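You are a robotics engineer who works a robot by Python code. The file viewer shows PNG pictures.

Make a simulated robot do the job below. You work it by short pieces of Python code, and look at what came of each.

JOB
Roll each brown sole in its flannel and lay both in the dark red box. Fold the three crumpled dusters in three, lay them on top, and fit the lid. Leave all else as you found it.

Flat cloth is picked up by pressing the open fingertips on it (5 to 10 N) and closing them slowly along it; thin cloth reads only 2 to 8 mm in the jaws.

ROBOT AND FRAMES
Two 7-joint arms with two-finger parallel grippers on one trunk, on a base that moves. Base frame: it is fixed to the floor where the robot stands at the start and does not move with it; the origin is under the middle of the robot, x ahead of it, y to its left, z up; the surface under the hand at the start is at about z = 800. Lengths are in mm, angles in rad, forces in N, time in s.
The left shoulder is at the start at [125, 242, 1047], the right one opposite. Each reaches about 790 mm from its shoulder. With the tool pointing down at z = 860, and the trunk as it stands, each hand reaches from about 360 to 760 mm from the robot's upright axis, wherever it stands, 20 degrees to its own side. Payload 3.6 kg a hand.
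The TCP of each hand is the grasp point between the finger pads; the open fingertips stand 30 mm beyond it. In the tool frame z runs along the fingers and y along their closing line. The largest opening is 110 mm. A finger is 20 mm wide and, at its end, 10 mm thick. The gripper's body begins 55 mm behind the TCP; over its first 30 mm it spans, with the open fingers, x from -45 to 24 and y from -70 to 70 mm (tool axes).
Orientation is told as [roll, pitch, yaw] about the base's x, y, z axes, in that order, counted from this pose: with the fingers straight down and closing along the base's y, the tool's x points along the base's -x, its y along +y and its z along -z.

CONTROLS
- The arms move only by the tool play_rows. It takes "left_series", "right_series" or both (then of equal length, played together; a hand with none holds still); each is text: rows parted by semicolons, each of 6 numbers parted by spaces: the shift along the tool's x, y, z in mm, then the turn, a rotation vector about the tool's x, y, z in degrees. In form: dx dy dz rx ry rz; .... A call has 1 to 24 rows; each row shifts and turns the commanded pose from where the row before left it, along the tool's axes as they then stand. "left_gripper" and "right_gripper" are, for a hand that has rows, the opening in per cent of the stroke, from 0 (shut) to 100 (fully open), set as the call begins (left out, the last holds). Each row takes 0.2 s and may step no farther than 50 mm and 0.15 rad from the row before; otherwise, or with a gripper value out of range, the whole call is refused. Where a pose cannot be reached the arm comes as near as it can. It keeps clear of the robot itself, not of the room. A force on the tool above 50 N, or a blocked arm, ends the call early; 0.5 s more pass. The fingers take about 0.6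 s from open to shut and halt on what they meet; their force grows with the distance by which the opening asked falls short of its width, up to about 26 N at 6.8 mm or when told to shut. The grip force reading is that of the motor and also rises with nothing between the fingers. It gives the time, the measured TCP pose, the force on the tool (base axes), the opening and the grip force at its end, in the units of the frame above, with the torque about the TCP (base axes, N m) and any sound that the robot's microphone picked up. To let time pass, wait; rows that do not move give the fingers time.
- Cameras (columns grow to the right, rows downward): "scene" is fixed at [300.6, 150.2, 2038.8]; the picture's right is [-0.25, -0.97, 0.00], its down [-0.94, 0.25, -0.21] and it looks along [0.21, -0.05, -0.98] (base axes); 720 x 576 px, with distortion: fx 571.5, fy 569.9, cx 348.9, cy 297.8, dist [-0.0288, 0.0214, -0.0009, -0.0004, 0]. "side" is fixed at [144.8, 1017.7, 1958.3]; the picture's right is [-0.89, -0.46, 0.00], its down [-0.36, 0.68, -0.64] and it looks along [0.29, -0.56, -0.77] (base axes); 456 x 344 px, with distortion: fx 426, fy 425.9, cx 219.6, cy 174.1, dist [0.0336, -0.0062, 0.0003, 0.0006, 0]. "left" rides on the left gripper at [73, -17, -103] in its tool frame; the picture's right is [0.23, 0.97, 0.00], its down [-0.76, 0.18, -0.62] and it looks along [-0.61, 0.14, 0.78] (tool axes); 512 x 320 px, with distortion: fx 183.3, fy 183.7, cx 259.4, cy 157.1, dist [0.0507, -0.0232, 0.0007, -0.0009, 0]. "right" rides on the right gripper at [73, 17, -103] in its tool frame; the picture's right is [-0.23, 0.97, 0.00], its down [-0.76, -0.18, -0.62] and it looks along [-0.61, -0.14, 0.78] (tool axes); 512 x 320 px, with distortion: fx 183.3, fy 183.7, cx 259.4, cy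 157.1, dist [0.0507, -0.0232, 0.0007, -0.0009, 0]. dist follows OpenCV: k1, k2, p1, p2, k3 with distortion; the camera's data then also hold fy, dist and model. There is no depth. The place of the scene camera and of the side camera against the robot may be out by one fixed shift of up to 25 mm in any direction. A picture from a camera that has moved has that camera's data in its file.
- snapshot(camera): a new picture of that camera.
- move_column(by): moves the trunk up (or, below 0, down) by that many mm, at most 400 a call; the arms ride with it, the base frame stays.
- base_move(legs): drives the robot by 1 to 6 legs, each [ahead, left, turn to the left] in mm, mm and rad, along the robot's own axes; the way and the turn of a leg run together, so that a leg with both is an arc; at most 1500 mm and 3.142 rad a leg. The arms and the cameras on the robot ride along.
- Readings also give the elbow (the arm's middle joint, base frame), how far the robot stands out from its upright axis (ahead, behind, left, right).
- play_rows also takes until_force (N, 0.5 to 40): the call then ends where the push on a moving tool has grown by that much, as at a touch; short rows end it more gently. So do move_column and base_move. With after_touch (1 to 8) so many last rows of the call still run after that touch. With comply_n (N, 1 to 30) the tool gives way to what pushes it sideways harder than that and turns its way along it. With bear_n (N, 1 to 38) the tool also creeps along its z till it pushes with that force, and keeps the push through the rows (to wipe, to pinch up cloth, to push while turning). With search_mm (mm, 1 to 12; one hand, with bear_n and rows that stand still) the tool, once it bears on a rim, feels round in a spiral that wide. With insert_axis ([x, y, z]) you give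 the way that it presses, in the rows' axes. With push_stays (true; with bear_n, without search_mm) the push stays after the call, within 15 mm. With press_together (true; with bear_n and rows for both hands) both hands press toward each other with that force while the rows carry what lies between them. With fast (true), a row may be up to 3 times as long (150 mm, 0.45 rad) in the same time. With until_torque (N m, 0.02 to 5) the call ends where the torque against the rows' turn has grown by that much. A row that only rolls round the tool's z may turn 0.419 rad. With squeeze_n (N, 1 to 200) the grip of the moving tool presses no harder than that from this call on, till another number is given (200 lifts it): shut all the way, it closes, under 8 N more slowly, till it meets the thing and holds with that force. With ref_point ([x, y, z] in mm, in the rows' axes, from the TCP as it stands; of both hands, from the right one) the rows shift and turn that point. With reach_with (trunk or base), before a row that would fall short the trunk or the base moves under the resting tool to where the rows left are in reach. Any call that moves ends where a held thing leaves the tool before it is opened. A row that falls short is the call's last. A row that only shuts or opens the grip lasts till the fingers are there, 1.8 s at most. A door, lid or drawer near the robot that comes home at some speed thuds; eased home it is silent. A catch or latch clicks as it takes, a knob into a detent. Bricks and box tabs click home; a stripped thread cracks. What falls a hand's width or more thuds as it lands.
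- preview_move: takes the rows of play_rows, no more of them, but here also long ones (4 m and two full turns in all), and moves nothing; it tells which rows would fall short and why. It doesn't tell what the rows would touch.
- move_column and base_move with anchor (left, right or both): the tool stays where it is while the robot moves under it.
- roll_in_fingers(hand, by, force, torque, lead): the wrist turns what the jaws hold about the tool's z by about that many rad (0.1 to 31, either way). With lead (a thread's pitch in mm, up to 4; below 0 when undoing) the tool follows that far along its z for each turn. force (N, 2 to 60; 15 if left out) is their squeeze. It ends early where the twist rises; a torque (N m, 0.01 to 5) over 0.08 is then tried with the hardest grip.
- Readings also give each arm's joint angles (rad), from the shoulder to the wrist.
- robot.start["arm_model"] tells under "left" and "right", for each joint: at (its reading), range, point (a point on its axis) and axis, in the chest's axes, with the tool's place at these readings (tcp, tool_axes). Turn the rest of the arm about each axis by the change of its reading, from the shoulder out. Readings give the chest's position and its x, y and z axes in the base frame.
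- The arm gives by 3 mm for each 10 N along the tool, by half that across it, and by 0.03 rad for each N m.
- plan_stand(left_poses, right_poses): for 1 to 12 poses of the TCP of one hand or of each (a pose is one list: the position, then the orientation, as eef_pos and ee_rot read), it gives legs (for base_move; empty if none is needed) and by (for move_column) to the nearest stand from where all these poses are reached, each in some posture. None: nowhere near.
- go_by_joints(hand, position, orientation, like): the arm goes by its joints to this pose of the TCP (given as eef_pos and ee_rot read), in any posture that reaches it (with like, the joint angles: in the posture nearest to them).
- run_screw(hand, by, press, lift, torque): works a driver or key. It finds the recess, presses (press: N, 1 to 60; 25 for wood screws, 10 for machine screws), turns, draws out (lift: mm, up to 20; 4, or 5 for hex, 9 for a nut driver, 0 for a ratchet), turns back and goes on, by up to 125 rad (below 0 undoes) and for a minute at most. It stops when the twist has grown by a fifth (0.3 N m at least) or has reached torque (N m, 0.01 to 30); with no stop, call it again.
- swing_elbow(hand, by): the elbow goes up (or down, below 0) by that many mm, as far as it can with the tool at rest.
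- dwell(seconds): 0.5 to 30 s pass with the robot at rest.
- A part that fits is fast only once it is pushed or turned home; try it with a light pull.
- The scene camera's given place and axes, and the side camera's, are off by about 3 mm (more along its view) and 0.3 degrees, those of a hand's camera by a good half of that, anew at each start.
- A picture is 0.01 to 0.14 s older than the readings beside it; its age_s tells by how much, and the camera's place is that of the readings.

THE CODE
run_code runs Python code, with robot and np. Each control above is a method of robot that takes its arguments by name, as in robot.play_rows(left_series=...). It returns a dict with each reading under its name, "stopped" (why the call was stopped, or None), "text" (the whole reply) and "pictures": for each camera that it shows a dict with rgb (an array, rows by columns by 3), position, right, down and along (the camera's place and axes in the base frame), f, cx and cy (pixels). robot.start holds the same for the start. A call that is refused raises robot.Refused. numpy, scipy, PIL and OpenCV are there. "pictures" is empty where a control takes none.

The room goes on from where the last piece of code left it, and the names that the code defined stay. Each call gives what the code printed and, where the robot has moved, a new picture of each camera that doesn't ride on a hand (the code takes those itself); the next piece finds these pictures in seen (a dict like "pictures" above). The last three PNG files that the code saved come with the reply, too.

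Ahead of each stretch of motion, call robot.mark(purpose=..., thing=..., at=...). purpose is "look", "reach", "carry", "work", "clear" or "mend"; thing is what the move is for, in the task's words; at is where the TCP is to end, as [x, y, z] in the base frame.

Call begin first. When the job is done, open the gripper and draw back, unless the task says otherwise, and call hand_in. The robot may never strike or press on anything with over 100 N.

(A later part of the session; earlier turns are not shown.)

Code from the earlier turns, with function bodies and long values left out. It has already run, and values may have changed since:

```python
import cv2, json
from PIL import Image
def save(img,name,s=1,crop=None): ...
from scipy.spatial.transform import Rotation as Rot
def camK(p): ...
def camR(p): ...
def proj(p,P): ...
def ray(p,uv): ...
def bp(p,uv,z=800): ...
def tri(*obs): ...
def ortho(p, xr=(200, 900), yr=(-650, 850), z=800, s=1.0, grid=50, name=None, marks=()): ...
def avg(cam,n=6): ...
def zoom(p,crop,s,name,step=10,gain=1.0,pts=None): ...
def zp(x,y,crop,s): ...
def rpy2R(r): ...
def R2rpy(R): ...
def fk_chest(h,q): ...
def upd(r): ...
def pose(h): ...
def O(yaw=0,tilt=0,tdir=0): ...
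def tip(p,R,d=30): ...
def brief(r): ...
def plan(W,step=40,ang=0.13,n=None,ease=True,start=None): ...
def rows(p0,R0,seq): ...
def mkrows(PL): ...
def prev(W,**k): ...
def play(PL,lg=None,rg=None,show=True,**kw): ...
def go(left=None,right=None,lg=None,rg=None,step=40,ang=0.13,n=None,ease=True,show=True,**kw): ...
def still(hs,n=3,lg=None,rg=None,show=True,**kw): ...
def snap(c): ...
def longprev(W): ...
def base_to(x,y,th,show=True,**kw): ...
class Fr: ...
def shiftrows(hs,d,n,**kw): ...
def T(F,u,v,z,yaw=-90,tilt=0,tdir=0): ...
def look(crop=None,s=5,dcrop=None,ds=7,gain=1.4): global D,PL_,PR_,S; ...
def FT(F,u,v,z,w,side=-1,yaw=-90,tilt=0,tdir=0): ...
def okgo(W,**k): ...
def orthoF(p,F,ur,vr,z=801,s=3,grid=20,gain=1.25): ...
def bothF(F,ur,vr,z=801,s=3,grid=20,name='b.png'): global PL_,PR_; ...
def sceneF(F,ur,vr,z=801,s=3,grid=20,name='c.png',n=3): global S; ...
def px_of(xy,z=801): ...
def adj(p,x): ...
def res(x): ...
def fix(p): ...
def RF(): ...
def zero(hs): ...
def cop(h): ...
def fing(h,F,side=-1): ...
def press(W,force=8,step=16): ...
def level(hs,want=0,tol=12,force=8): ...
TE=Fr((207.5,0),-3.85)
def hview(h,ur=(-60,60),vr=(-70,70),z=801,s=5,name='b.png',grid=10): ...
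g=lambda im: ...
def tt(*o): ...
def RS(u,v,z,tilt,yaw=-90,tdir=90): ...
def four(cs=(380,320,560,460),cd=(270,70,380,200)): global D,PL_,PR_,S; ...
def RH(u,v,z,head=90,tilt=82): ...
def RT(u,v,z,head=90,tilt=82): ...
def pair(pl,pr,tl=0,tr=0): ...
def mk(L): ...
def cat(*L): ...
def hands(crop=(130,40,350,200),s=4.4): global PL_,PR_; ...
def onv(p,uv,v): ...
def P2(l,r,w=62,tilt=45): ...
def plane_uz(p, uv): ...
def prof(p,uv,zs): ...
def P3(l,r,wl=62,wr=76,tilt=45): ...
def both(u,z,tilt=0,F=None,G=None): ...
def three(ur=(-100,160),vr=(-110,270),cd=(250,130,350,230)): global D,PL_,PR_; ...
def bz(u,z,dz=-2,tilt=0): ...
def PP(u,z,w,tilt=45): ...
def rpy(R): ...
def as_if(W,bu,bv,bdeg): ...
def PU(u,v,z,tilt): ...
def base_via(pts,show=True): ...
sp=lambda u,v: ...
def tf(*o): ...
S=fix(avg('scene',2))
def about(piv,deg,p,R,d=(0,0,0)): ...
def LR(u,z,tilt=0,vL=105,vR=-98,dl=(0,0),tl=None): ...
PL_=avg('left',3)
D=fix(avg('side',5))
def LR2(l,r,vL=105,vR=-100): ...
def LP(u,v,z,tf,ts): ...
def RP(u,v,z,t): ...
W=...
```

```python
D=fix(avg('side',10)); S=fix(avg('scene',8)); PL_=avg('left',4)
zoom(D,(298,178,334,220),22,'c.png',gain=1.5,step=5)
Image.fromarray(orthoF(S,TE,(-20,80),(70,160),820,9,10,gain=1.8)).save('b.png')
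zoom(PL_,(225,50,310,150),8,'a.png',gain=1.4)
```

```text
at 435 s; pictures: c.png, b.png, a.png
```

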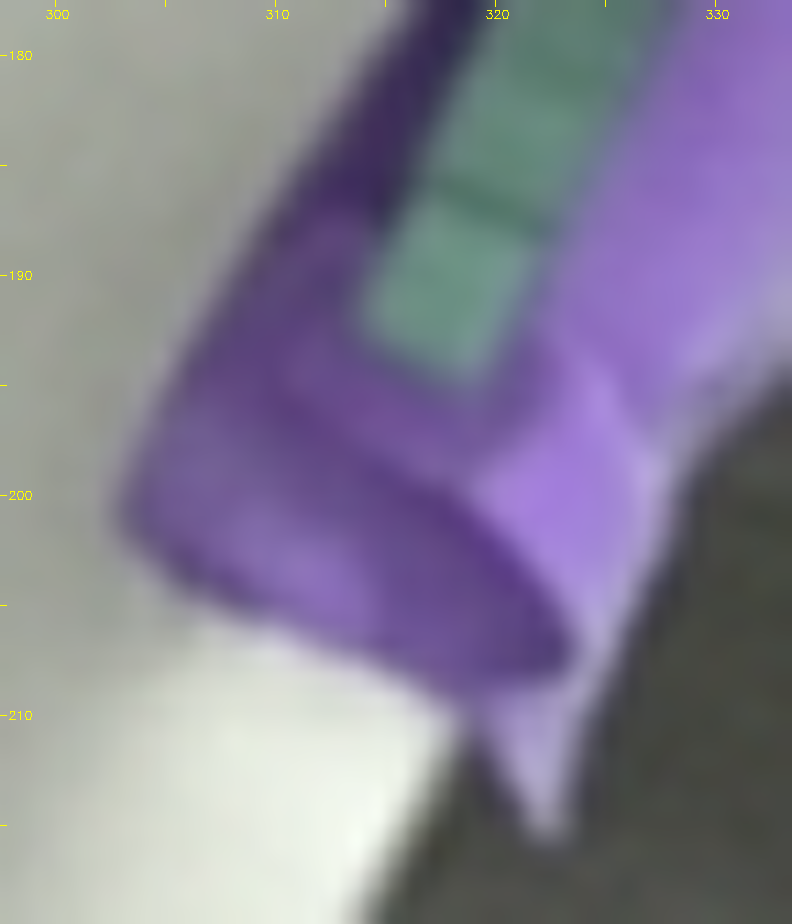

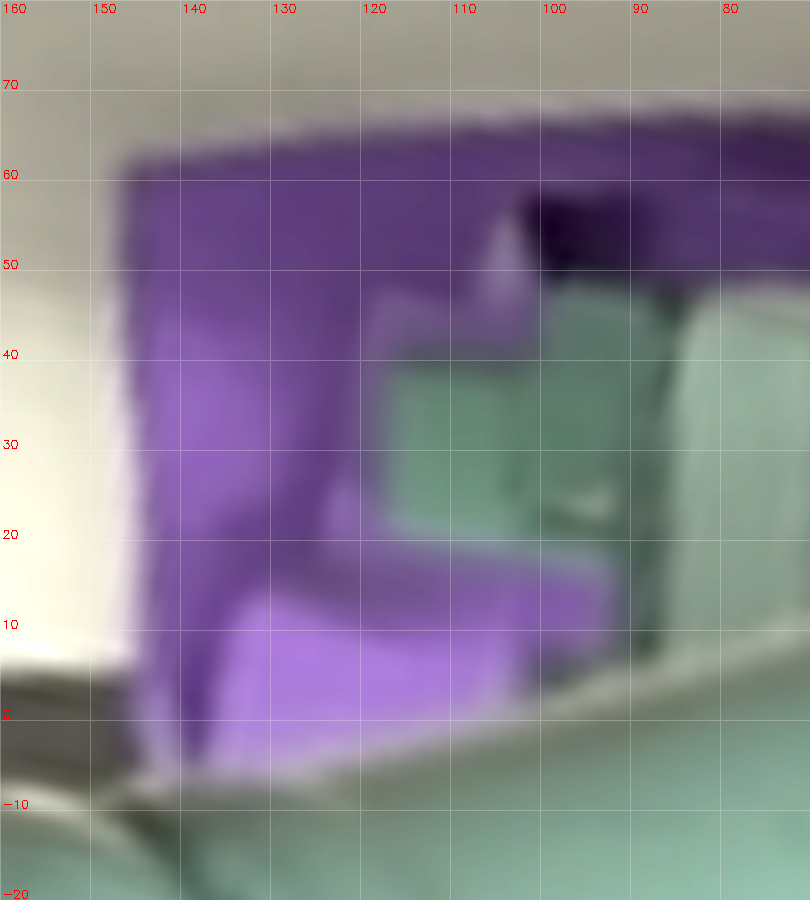

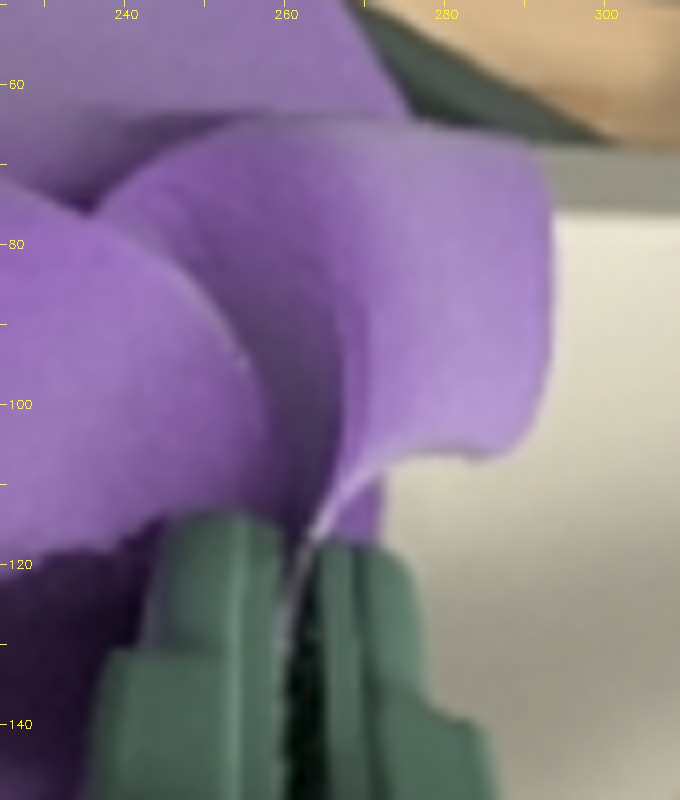

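```python
W={'left':[LP(31,108,819,1,33),LP(32,109,812,0,17),LP(32,111,808,0,2)],
   'right':[RP(37,-96,821,-28),RP(39,-95,819,-30),RP(40,-93,818,-31)]}
robot.mark(purpose='work',thing='purple duster, fold in three',at=[float(x) for x in W['left'][-1][0]])
okgo(W,step=8,ang=0.11)
three(ur=(-80,160),vr=(-170,200),cd=(290,140,370,230))
```

```text
8 rows: every row is in reach
t=437.0 stopped=None
 l p=[246.3, 107.8, 838.6] rpy=[1.9, 0.0, -4.0] F=[-0.1, -0.4, 0.5] w=2.2 g=6.9 q=[2.08, 0.53, -1.9, 1.8, 2.17, -1.61, 1.71]
 r p=[257.1, -96.5, 843.6] rpy=[-31.0, 0.2, -93.6] F=[0.0, 0.4, -0.9] w=1.8 g=26.5 q=[2.03, 0.13, -2.06, 1.03, -1.48, 2.03, -1.5]
at 437 s; pictures: scene, side, b.png, a.png, c.png
```

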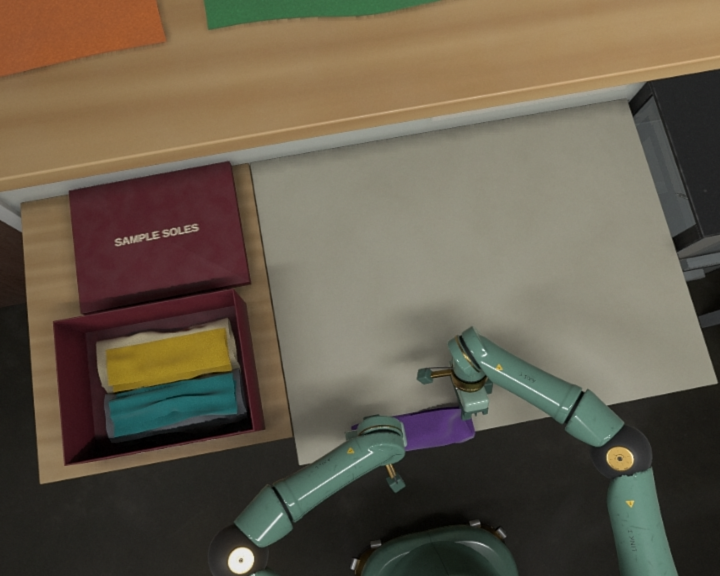

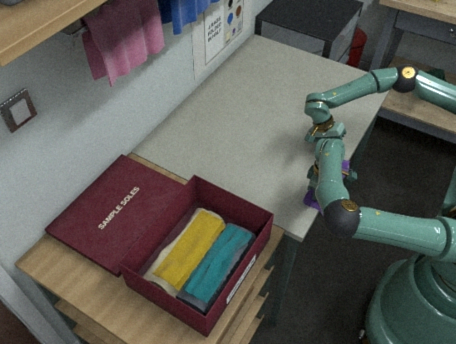

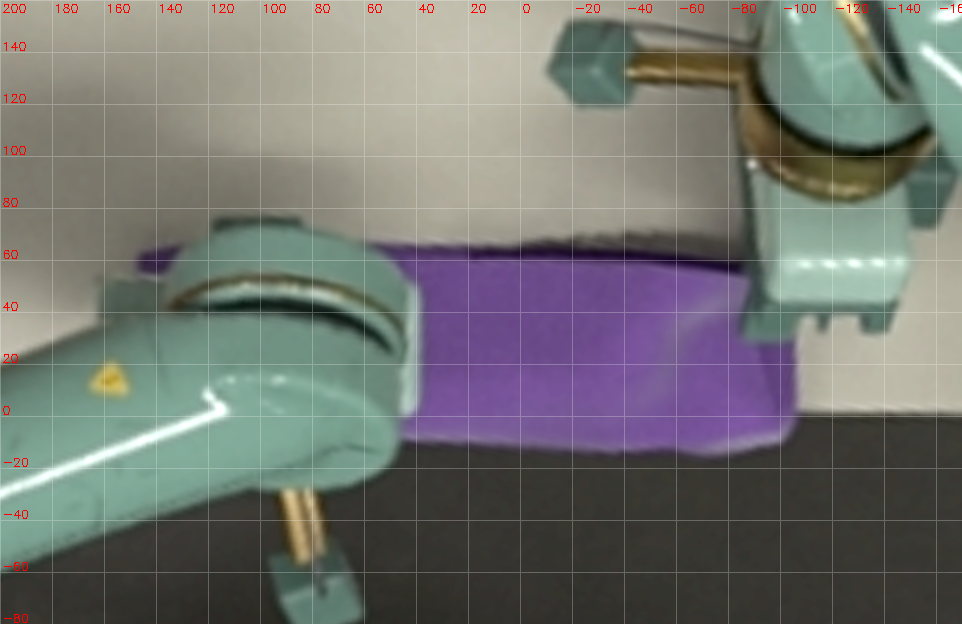

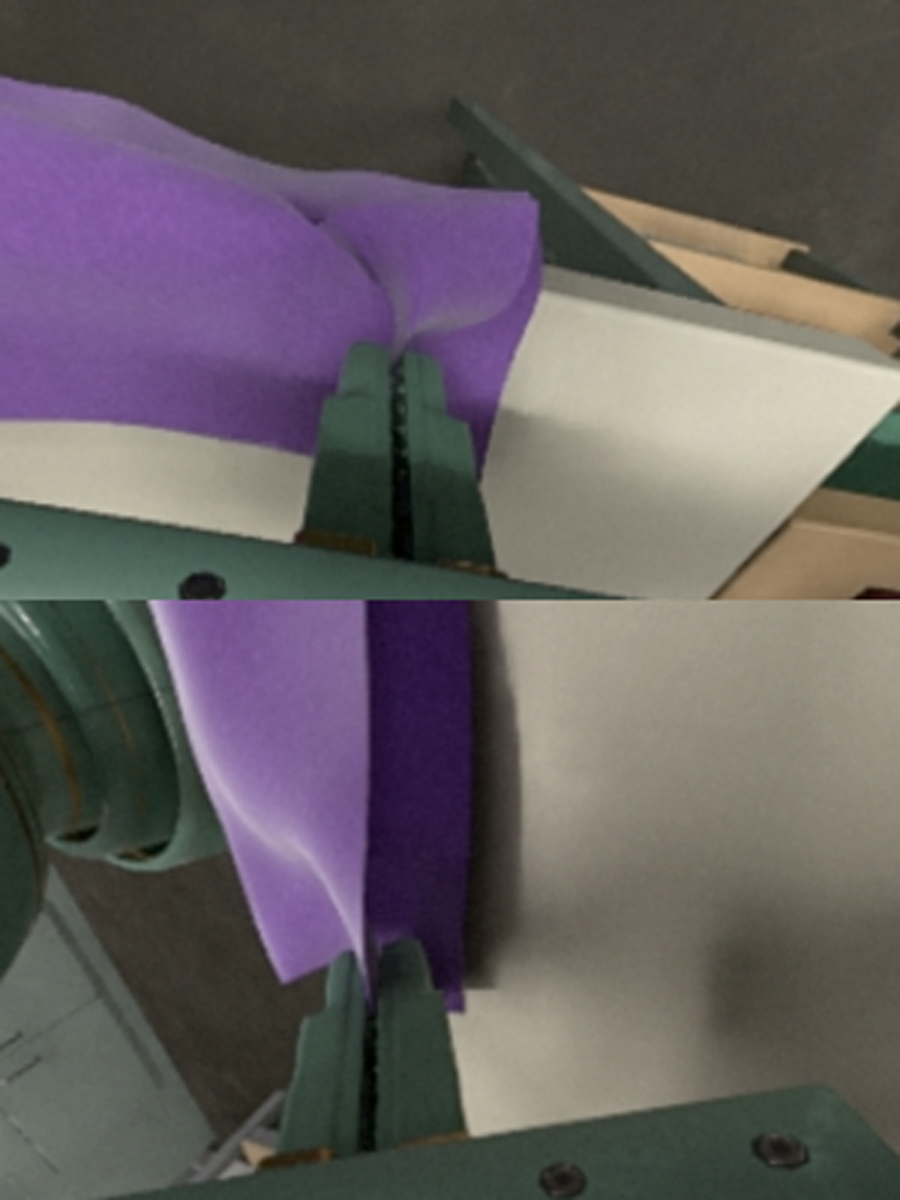

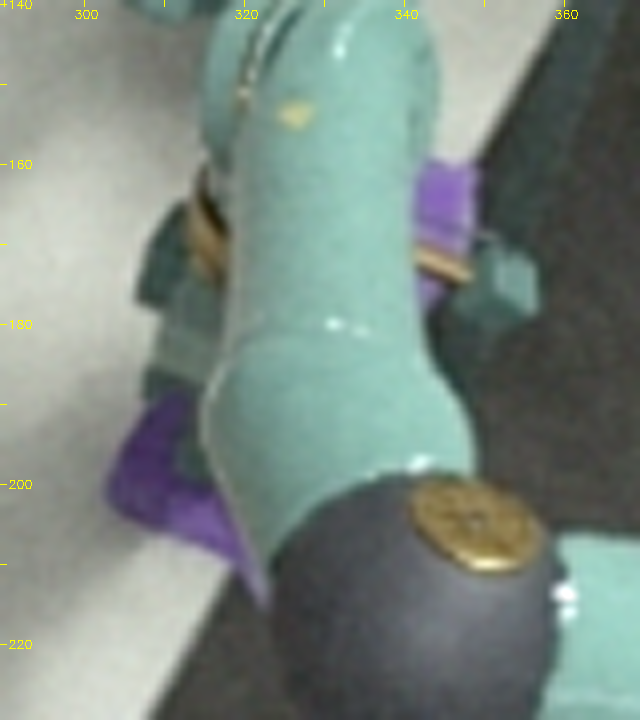

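```python
PL_=avg('left',8); D=fix(avg('side',10))
p,R=pose('left')
pts=[proj(PL_,p+R@np.array([x,y,32.])) for x in (30,20,10,0,-10,-20) for y in (10,20,30,40)]
zoom(PL_,(235,55,325,165),8,'a.png',gain=1.7,pts=pts)
zoom(D,(298,178,334,220),22,'c.png',gain=1.7,step=5)
```

```text
at 437 s; pictures: a.png, c.png
```

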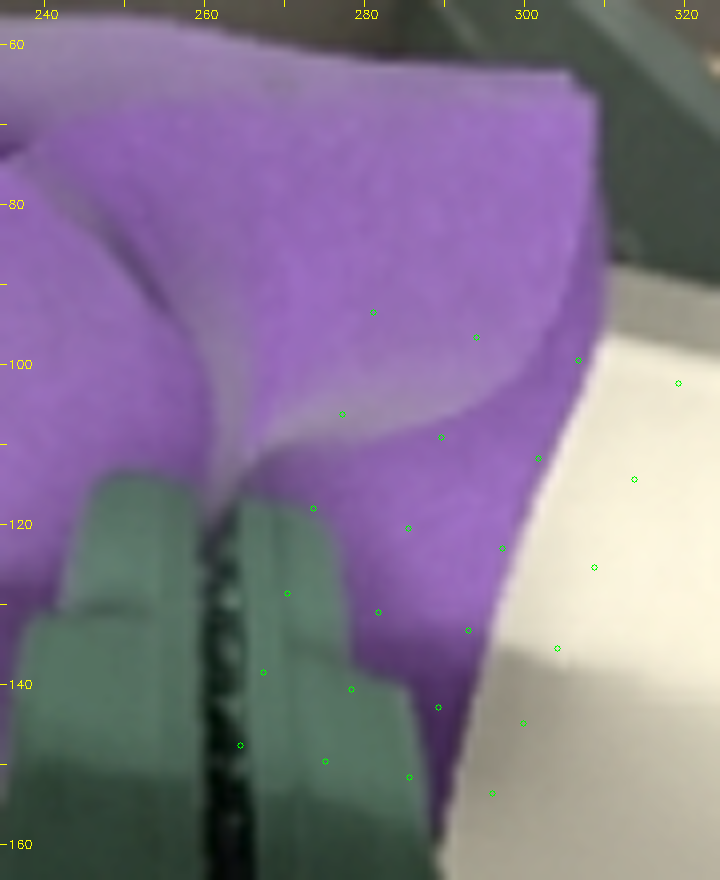

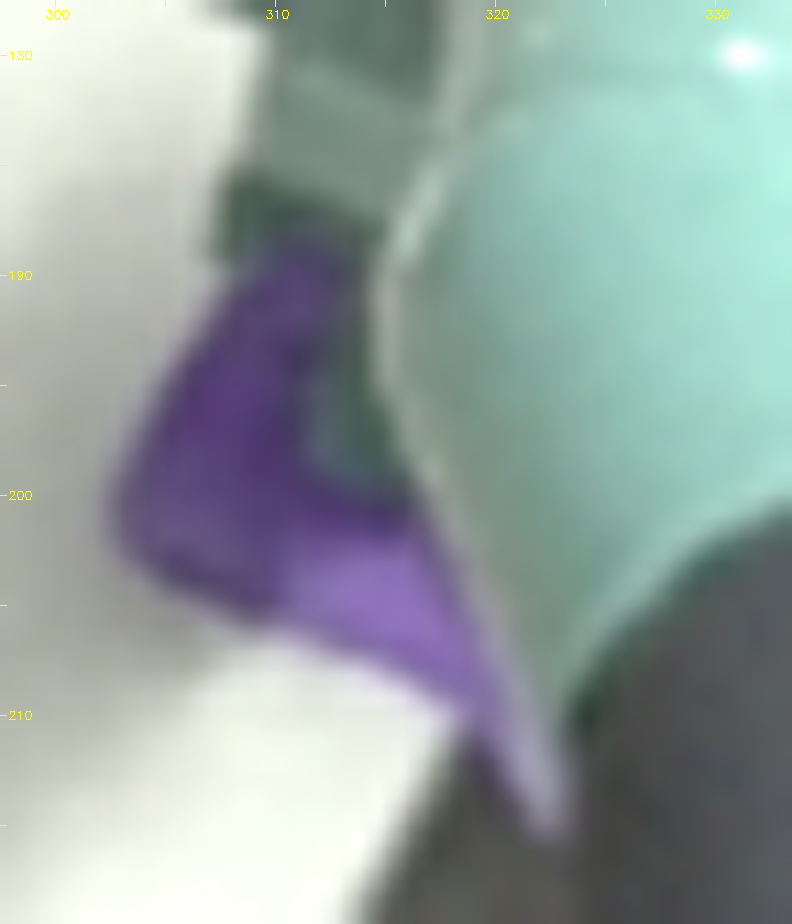

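```python
W={'left':[LP(32,105,809,0,6),LP(32,99,809,0,8)],
   'right':[RP(40,-97,818,-31),RP(40,-101,818,-31)]}
robot.mark(purpose='work',thing='purple duster, smooth the corner',at=[float(x) for x in W['left'][-1][0]])
okgo(W,step=5,ang=0.11)
PL_=avg('left',4); D=fix(avg('side',6))
p,R=pose('left')
pts=[proj(PL_,p+R@np.array([x,y,32.])) for x in (30,20,10,0,-10,-20) for y in (10,20,30,40)]
zoom(PL_,(235,55,325,165),8,'a.png',gain=1.7,pts=pts)
zoom(D,(298,178,334,220),22,'c.png',gain=1.7,step=5)
```

```text
5 rows: every row is in reach
t=438.4 stopped=None
 l p=[246.1, 92.3, 838.1] rpy=[7.9, 0.2, -3.7] F=[0.2, -0.2, -0.1] w=2.2 g=6.3 q=[2.11, 0.41, -1.94, 1.74, 2.22, -1.68, 1.78]
 r p=[256.2, -105.0, 843.2] rpy=[-31.1, -0.3, -94.1] F=[0.1, 0.3, -1.2] w=1.8 g=25.8 q=[2.03, 0.15, -2.07, 1.05, -1.48, 2.03, -1.49]
at 439 s; pictures: scene, side, a.png, c.png
```

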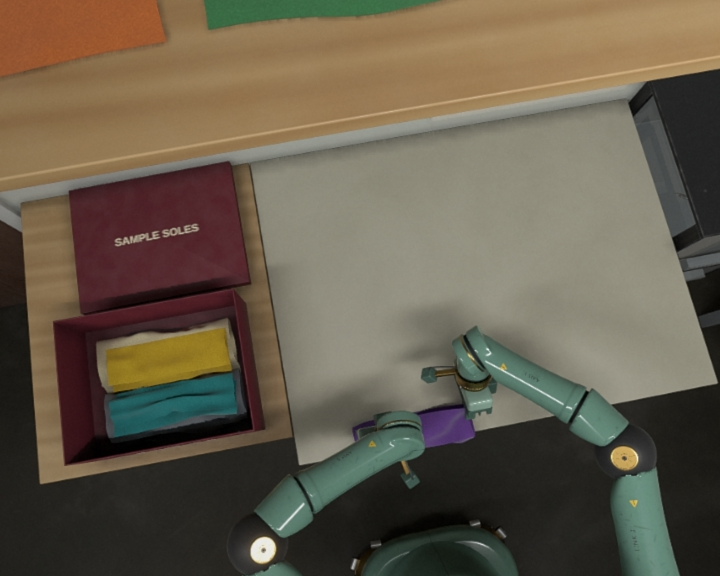

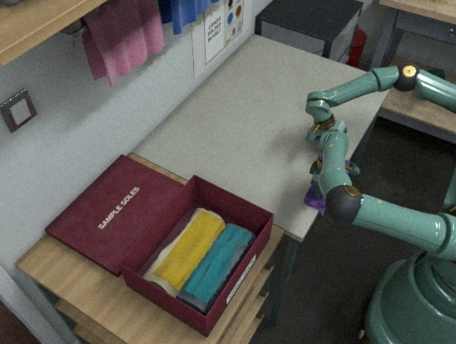

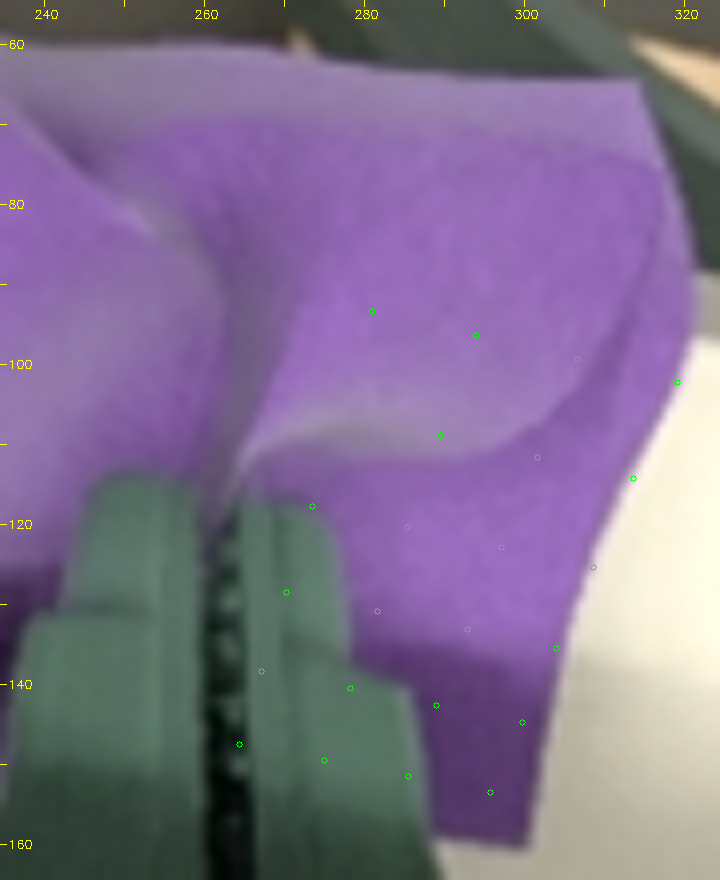

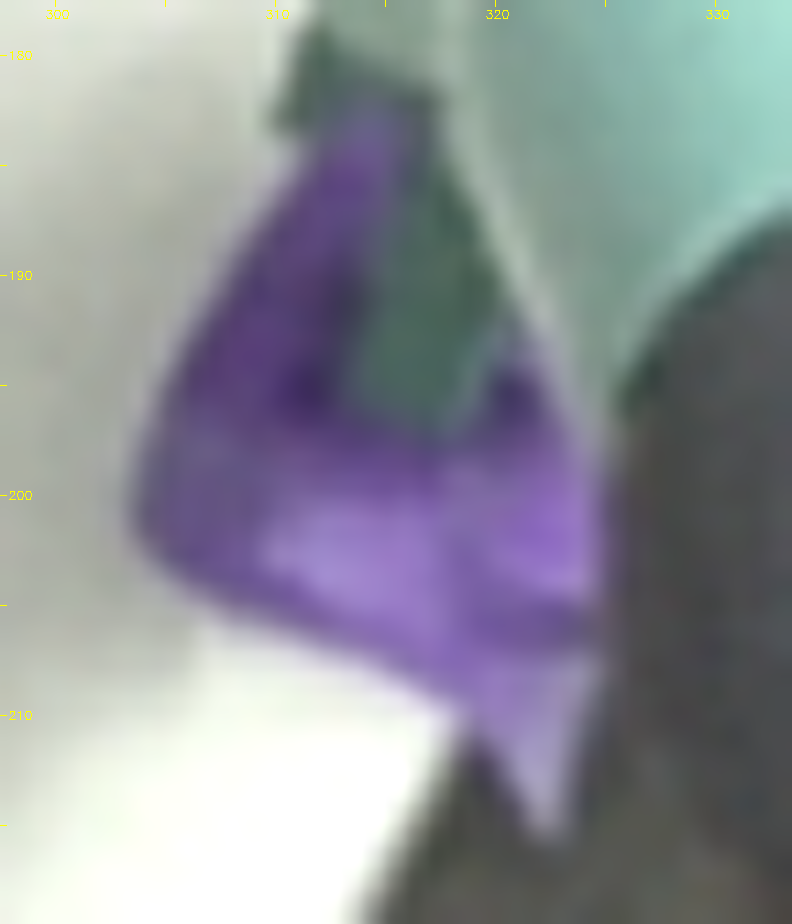

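```python
W={'left':[LP(32,101,823,0,15),LP(32,105,832,0,30),LP(32,107,831,0,42)],
   'right':[RP(40,-100,818,-31),RP(40,-99,818,-31),RP(40,-98,818,-31)]}
robot.mark(purpose='mend',thing='purple duster, tucked corner',at=[float(x) for x in W['left'][-1][0]])
okgo(W,step=8,ang=0.11)
def lookL():
    global PL_,D,S
    PL_=avg('left',4); D=fix(avg('side',8)); S=fix(avg('scene',6))
    Image.fromarray(orthoF(S,TE,(-30,80),(60,170),815,8,10,gain=1.8)).save('b.png')
    zoom(PL_,(225,55,325,165),8,'a.png',gain=1.7)
    zoom(D,(298,178,334,220),22,'c.png',gain=1.7,step=5)
lookL()
```

```text
8 rows: every row is in reach
t=440.6 stopped=None
 l p=[245.1, 84.2, 854.4] rpy=[42.3, -0.3, -4.0] F=[0.2, -0.4, -0.1] w=2.2 g=6.7 q=[2.23, -0.05, -2.23, 1.48, 2.57, -2.09, 2.01]
 r p=[255.7, -100.6, 843.7] rpy=[-31.0, 0.2, -93.6] F=[-0.3, 0.3, -1.1] w=1.8 g=26.3 q=[2.03, 0.14, -2.06, 1.04, -1.48, 2.02, -1.49]
at 441 s; pictures: scene, side, b.png, a.png, c.png
```

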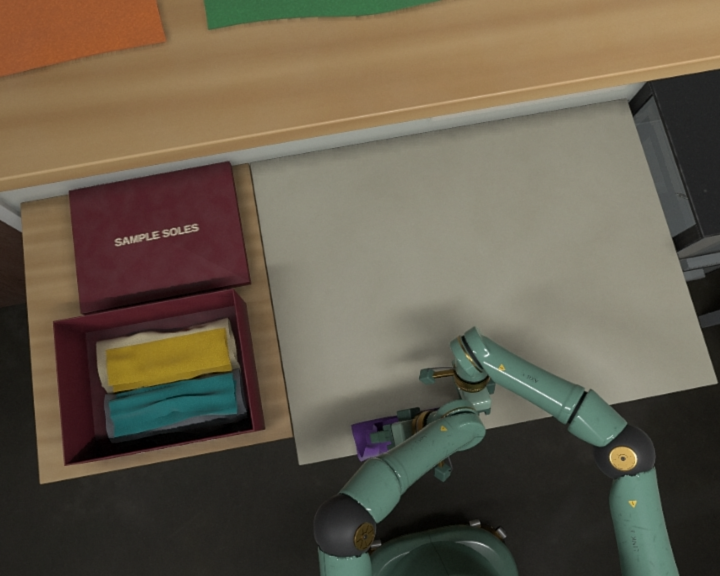

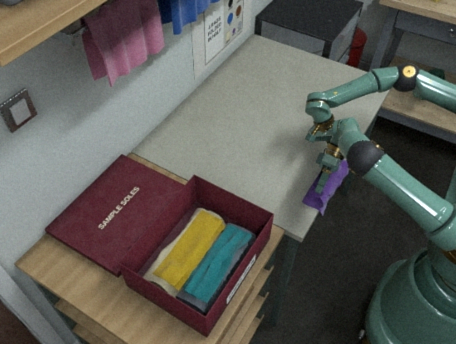

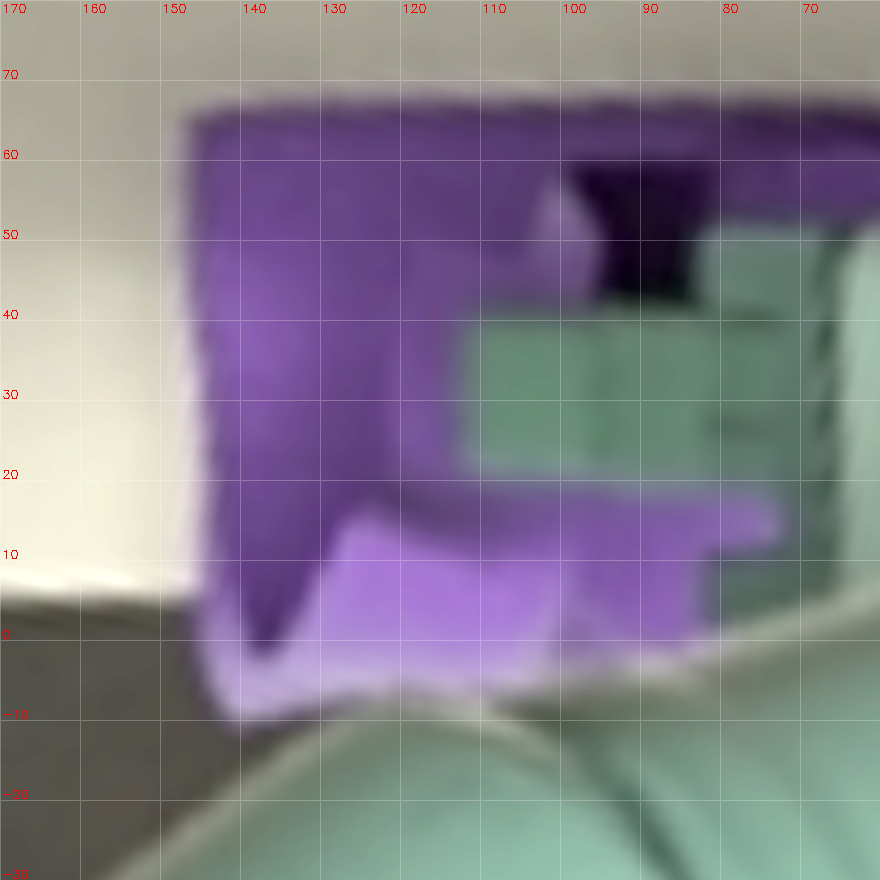

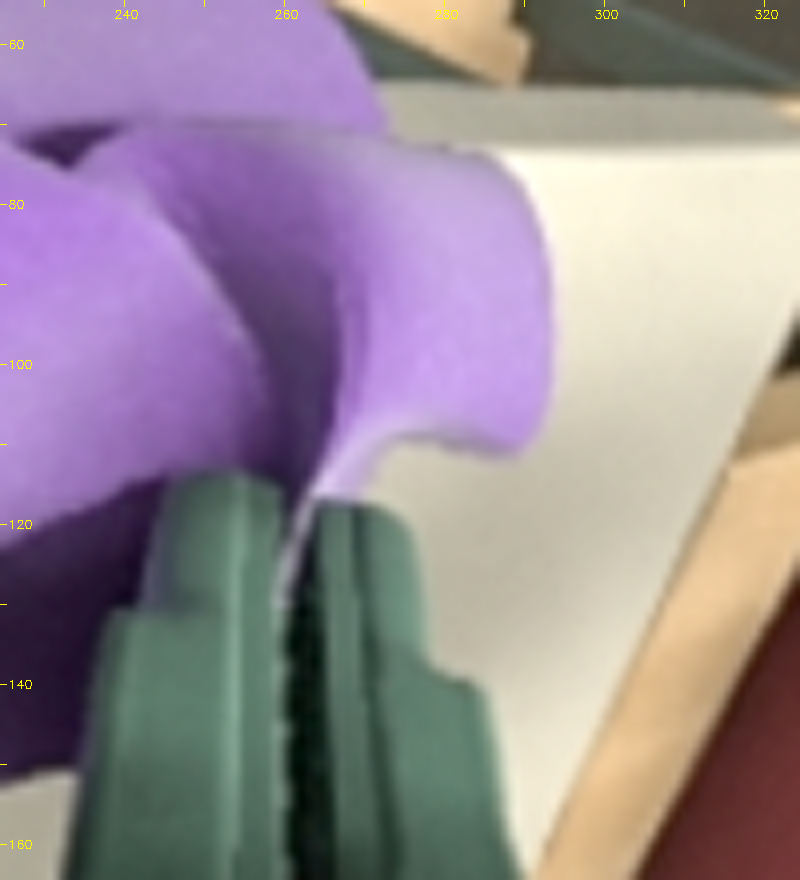

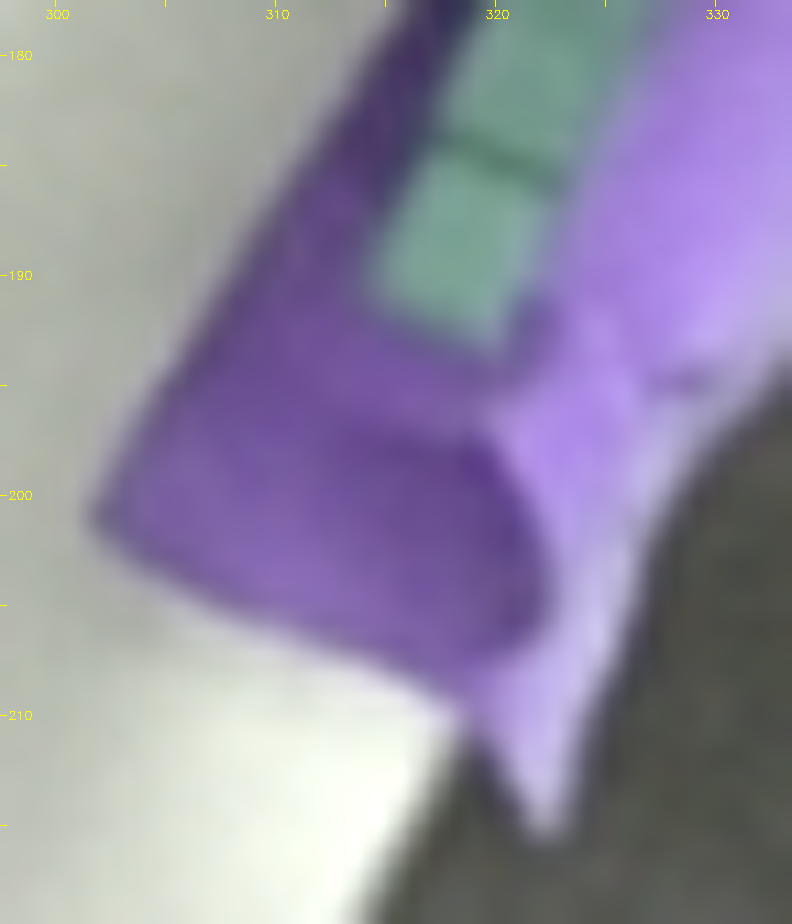

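```python
robot.mark(purpose='clear',thing='purple duster, left corner',at=[float(x) for x in LP(32,107,826,0,42)[0]])
play({'left':[LP(32,107.5,828,0,42),LP(32,108,826,0,42)]},show=False)
play({'left':[LP(32,108,826,0,42),LP(32,107,828,0,42),LP(32,103,834,0,40),LP(32,99,842,0,38)]},lg=22)
lookL()
```

```text
t=442.8 stopped=None
 l p=[245.2, 77.4, 866.0] rpy=[38.3, 0.2, -4.0] F=[0.3, 0.1, 0.2] w=22.2 g=0.1 q=[2.25, -0.01, -2.19, 1.49, 2.57, -2.07, 1.98]
 r p=[255.9, -100.9, 843.6] rpy=[-31.0, 0.2, -93.6] F=[-0.1, 0.2, -1.1] w=1.8 g=26.3 q=[2.03, 0.14, -2.06, 1.04, -1.48, 2.02, -1.49]
at 443 s; pictures: scene, side, b.png, a.png, c.png
```

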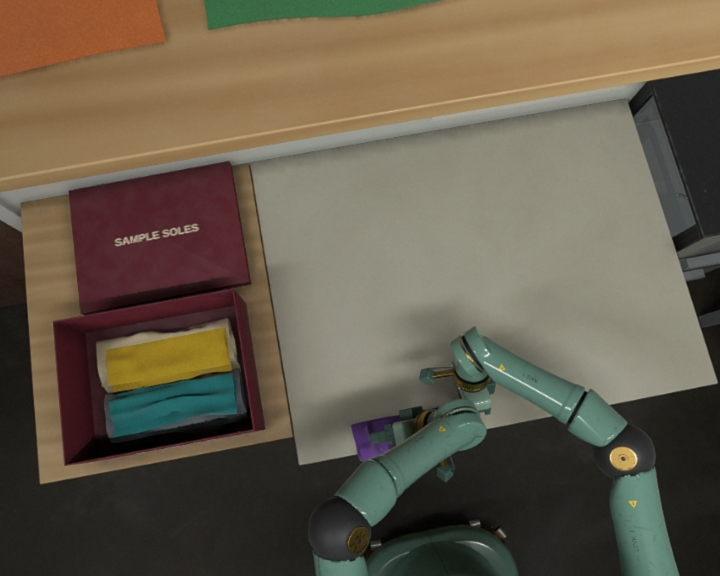

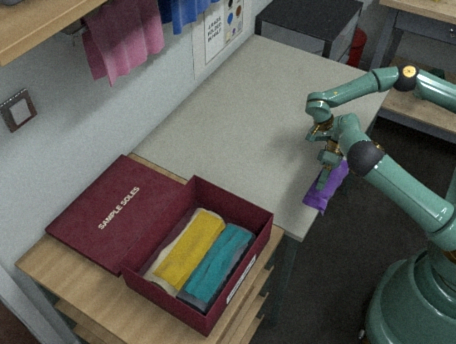

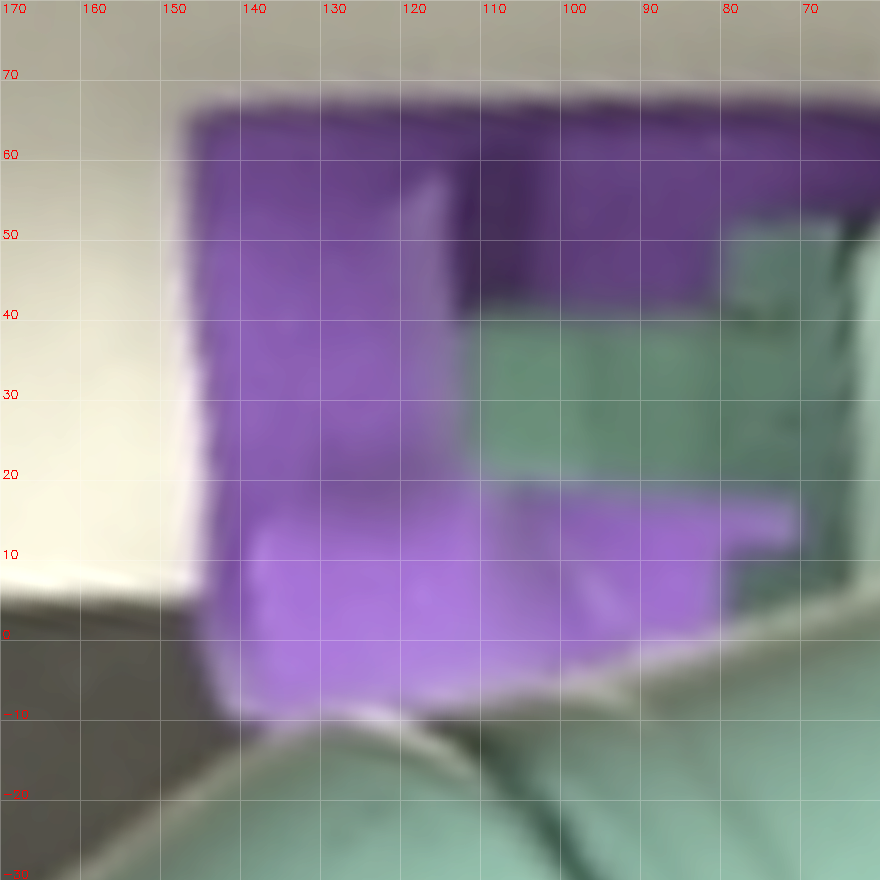

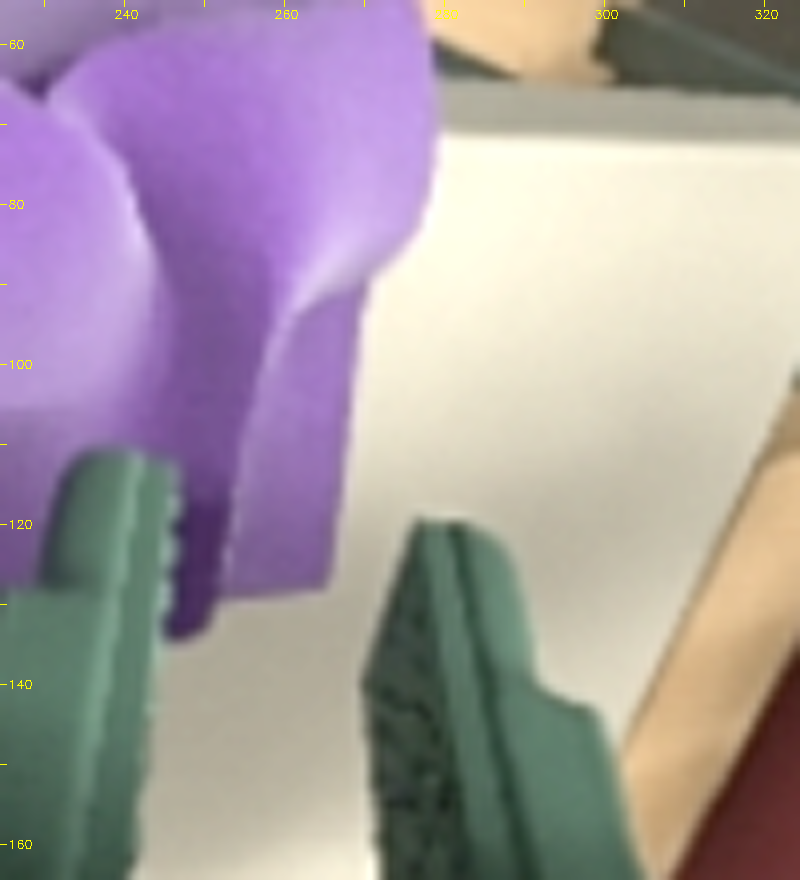

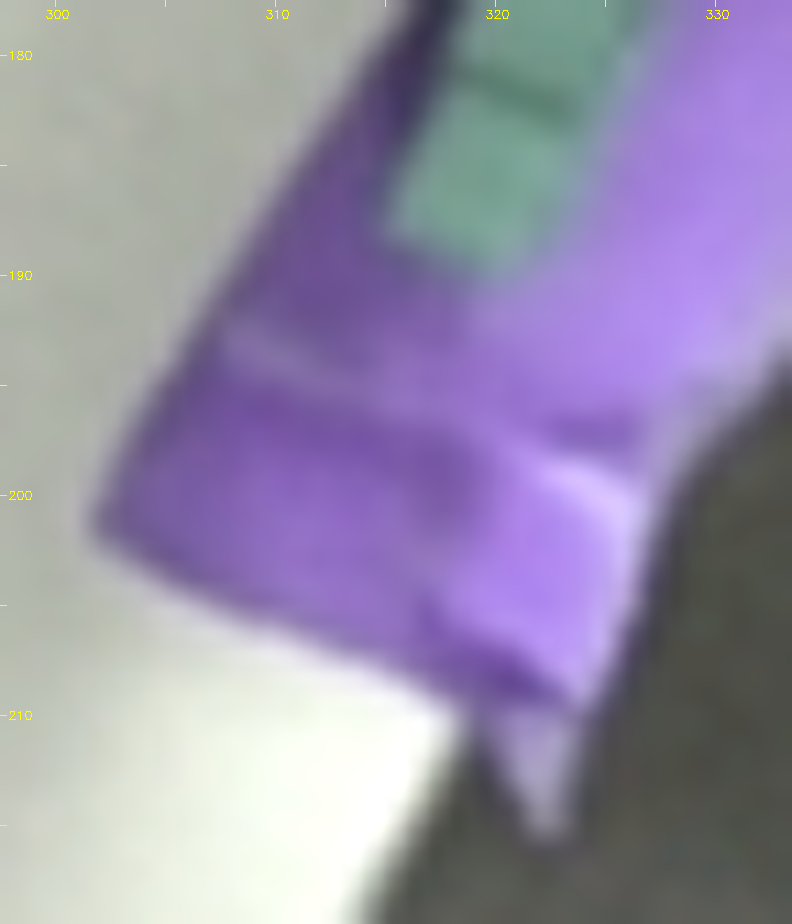

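```python
print(tt((PL_,(250.5,132)),(D,(308,192.7))))
print(tt((PL_,(250.5,132)),(S,proj(S,TE(58,115,815)))))
print(tt((PL_,(260,95)),(D,(318,196.5))))
print(tt((PL_,(265.5,128)),(D,(301.5,201))))
save(g(PL_['rgb']),'a.png',2); PR_=avg('right',3); save(g(PR_['rgb']),'b.png',2)
```

```text
(array([ 53. , 111.1, 820.2]), [0.0, 0.0])
(array([ 57.6, 115.3, 815.2]), [0.6, 0.6])
(array([ 16.3, 110.6, 822.2]), [1.7, 1.7])
(array([ 60.5, 144.1, 807.9]), [1.2, 1.2])
at 443 s; pictures: a.png, b.png
```

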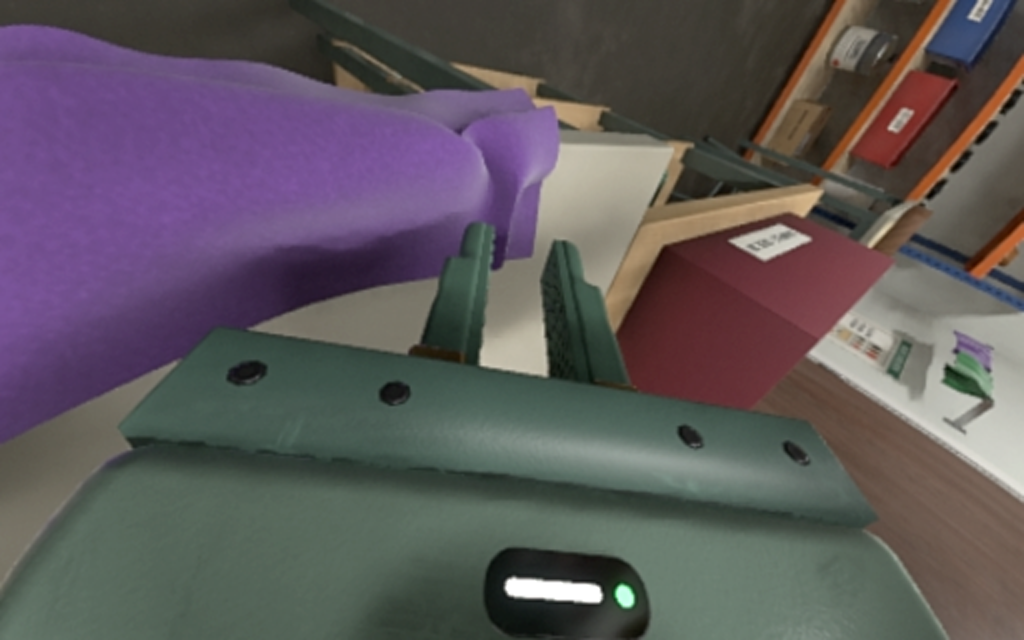

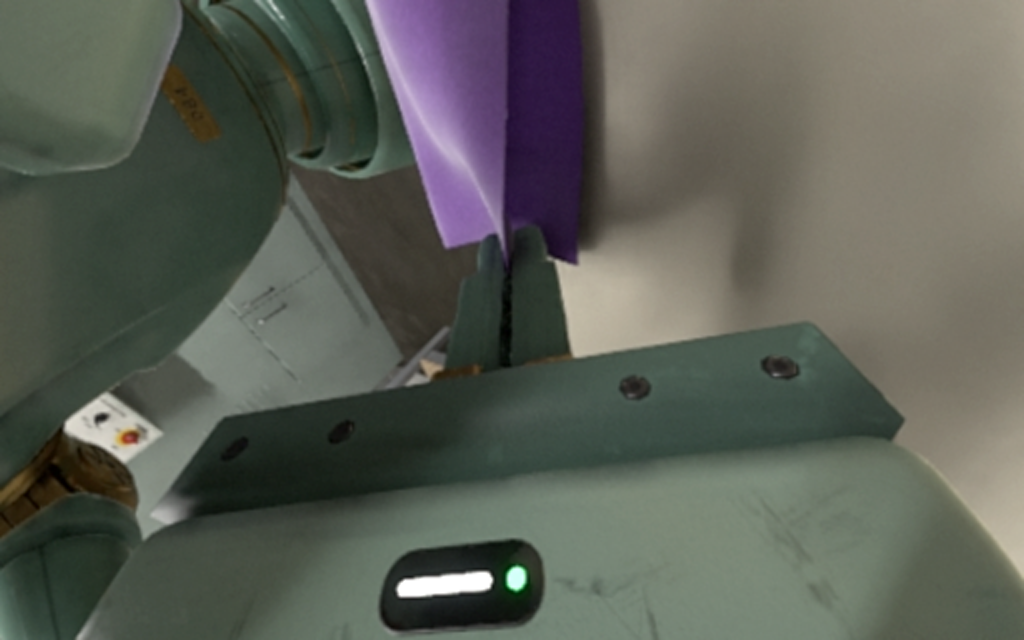

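```python
def enh(p,crop,s,name,lo=2,hi=98):
    x0,y0,x1,y1=crop; im=p['rgb'][y0:y1,x0:x1].astype(float)
    L=im.mean(2); m=(im[...,2]-im[...,1])>20
    a,b=np.percentile(L[m],[lo,hi]); o=np.clip((L-a)/(b-a),0,1)*255
    o=cv2.resize(o.astype(np.uint8),None,fx=s,fy=s,interpolation=cv2.INTER_CUBIC); Image.fromarray(o).save(name)
PL_=avg('left',16); D=fix(avg('side',24)); S=fix(avg('scene',16))
enh(PL_,(240,70,285,140),12,'a.png',15,85); enh(D,(298,182,330,216),26,'c.png',5,75)
im=orthoF(S,TE,(-20,80),(80,160),812,10,1000,gain=1.0); enh({'rgb':im},(0,0,800,1000),1,'b.png',10,80)
```

```text
at 443 s; pictures: a.png, c.png, b.png
```

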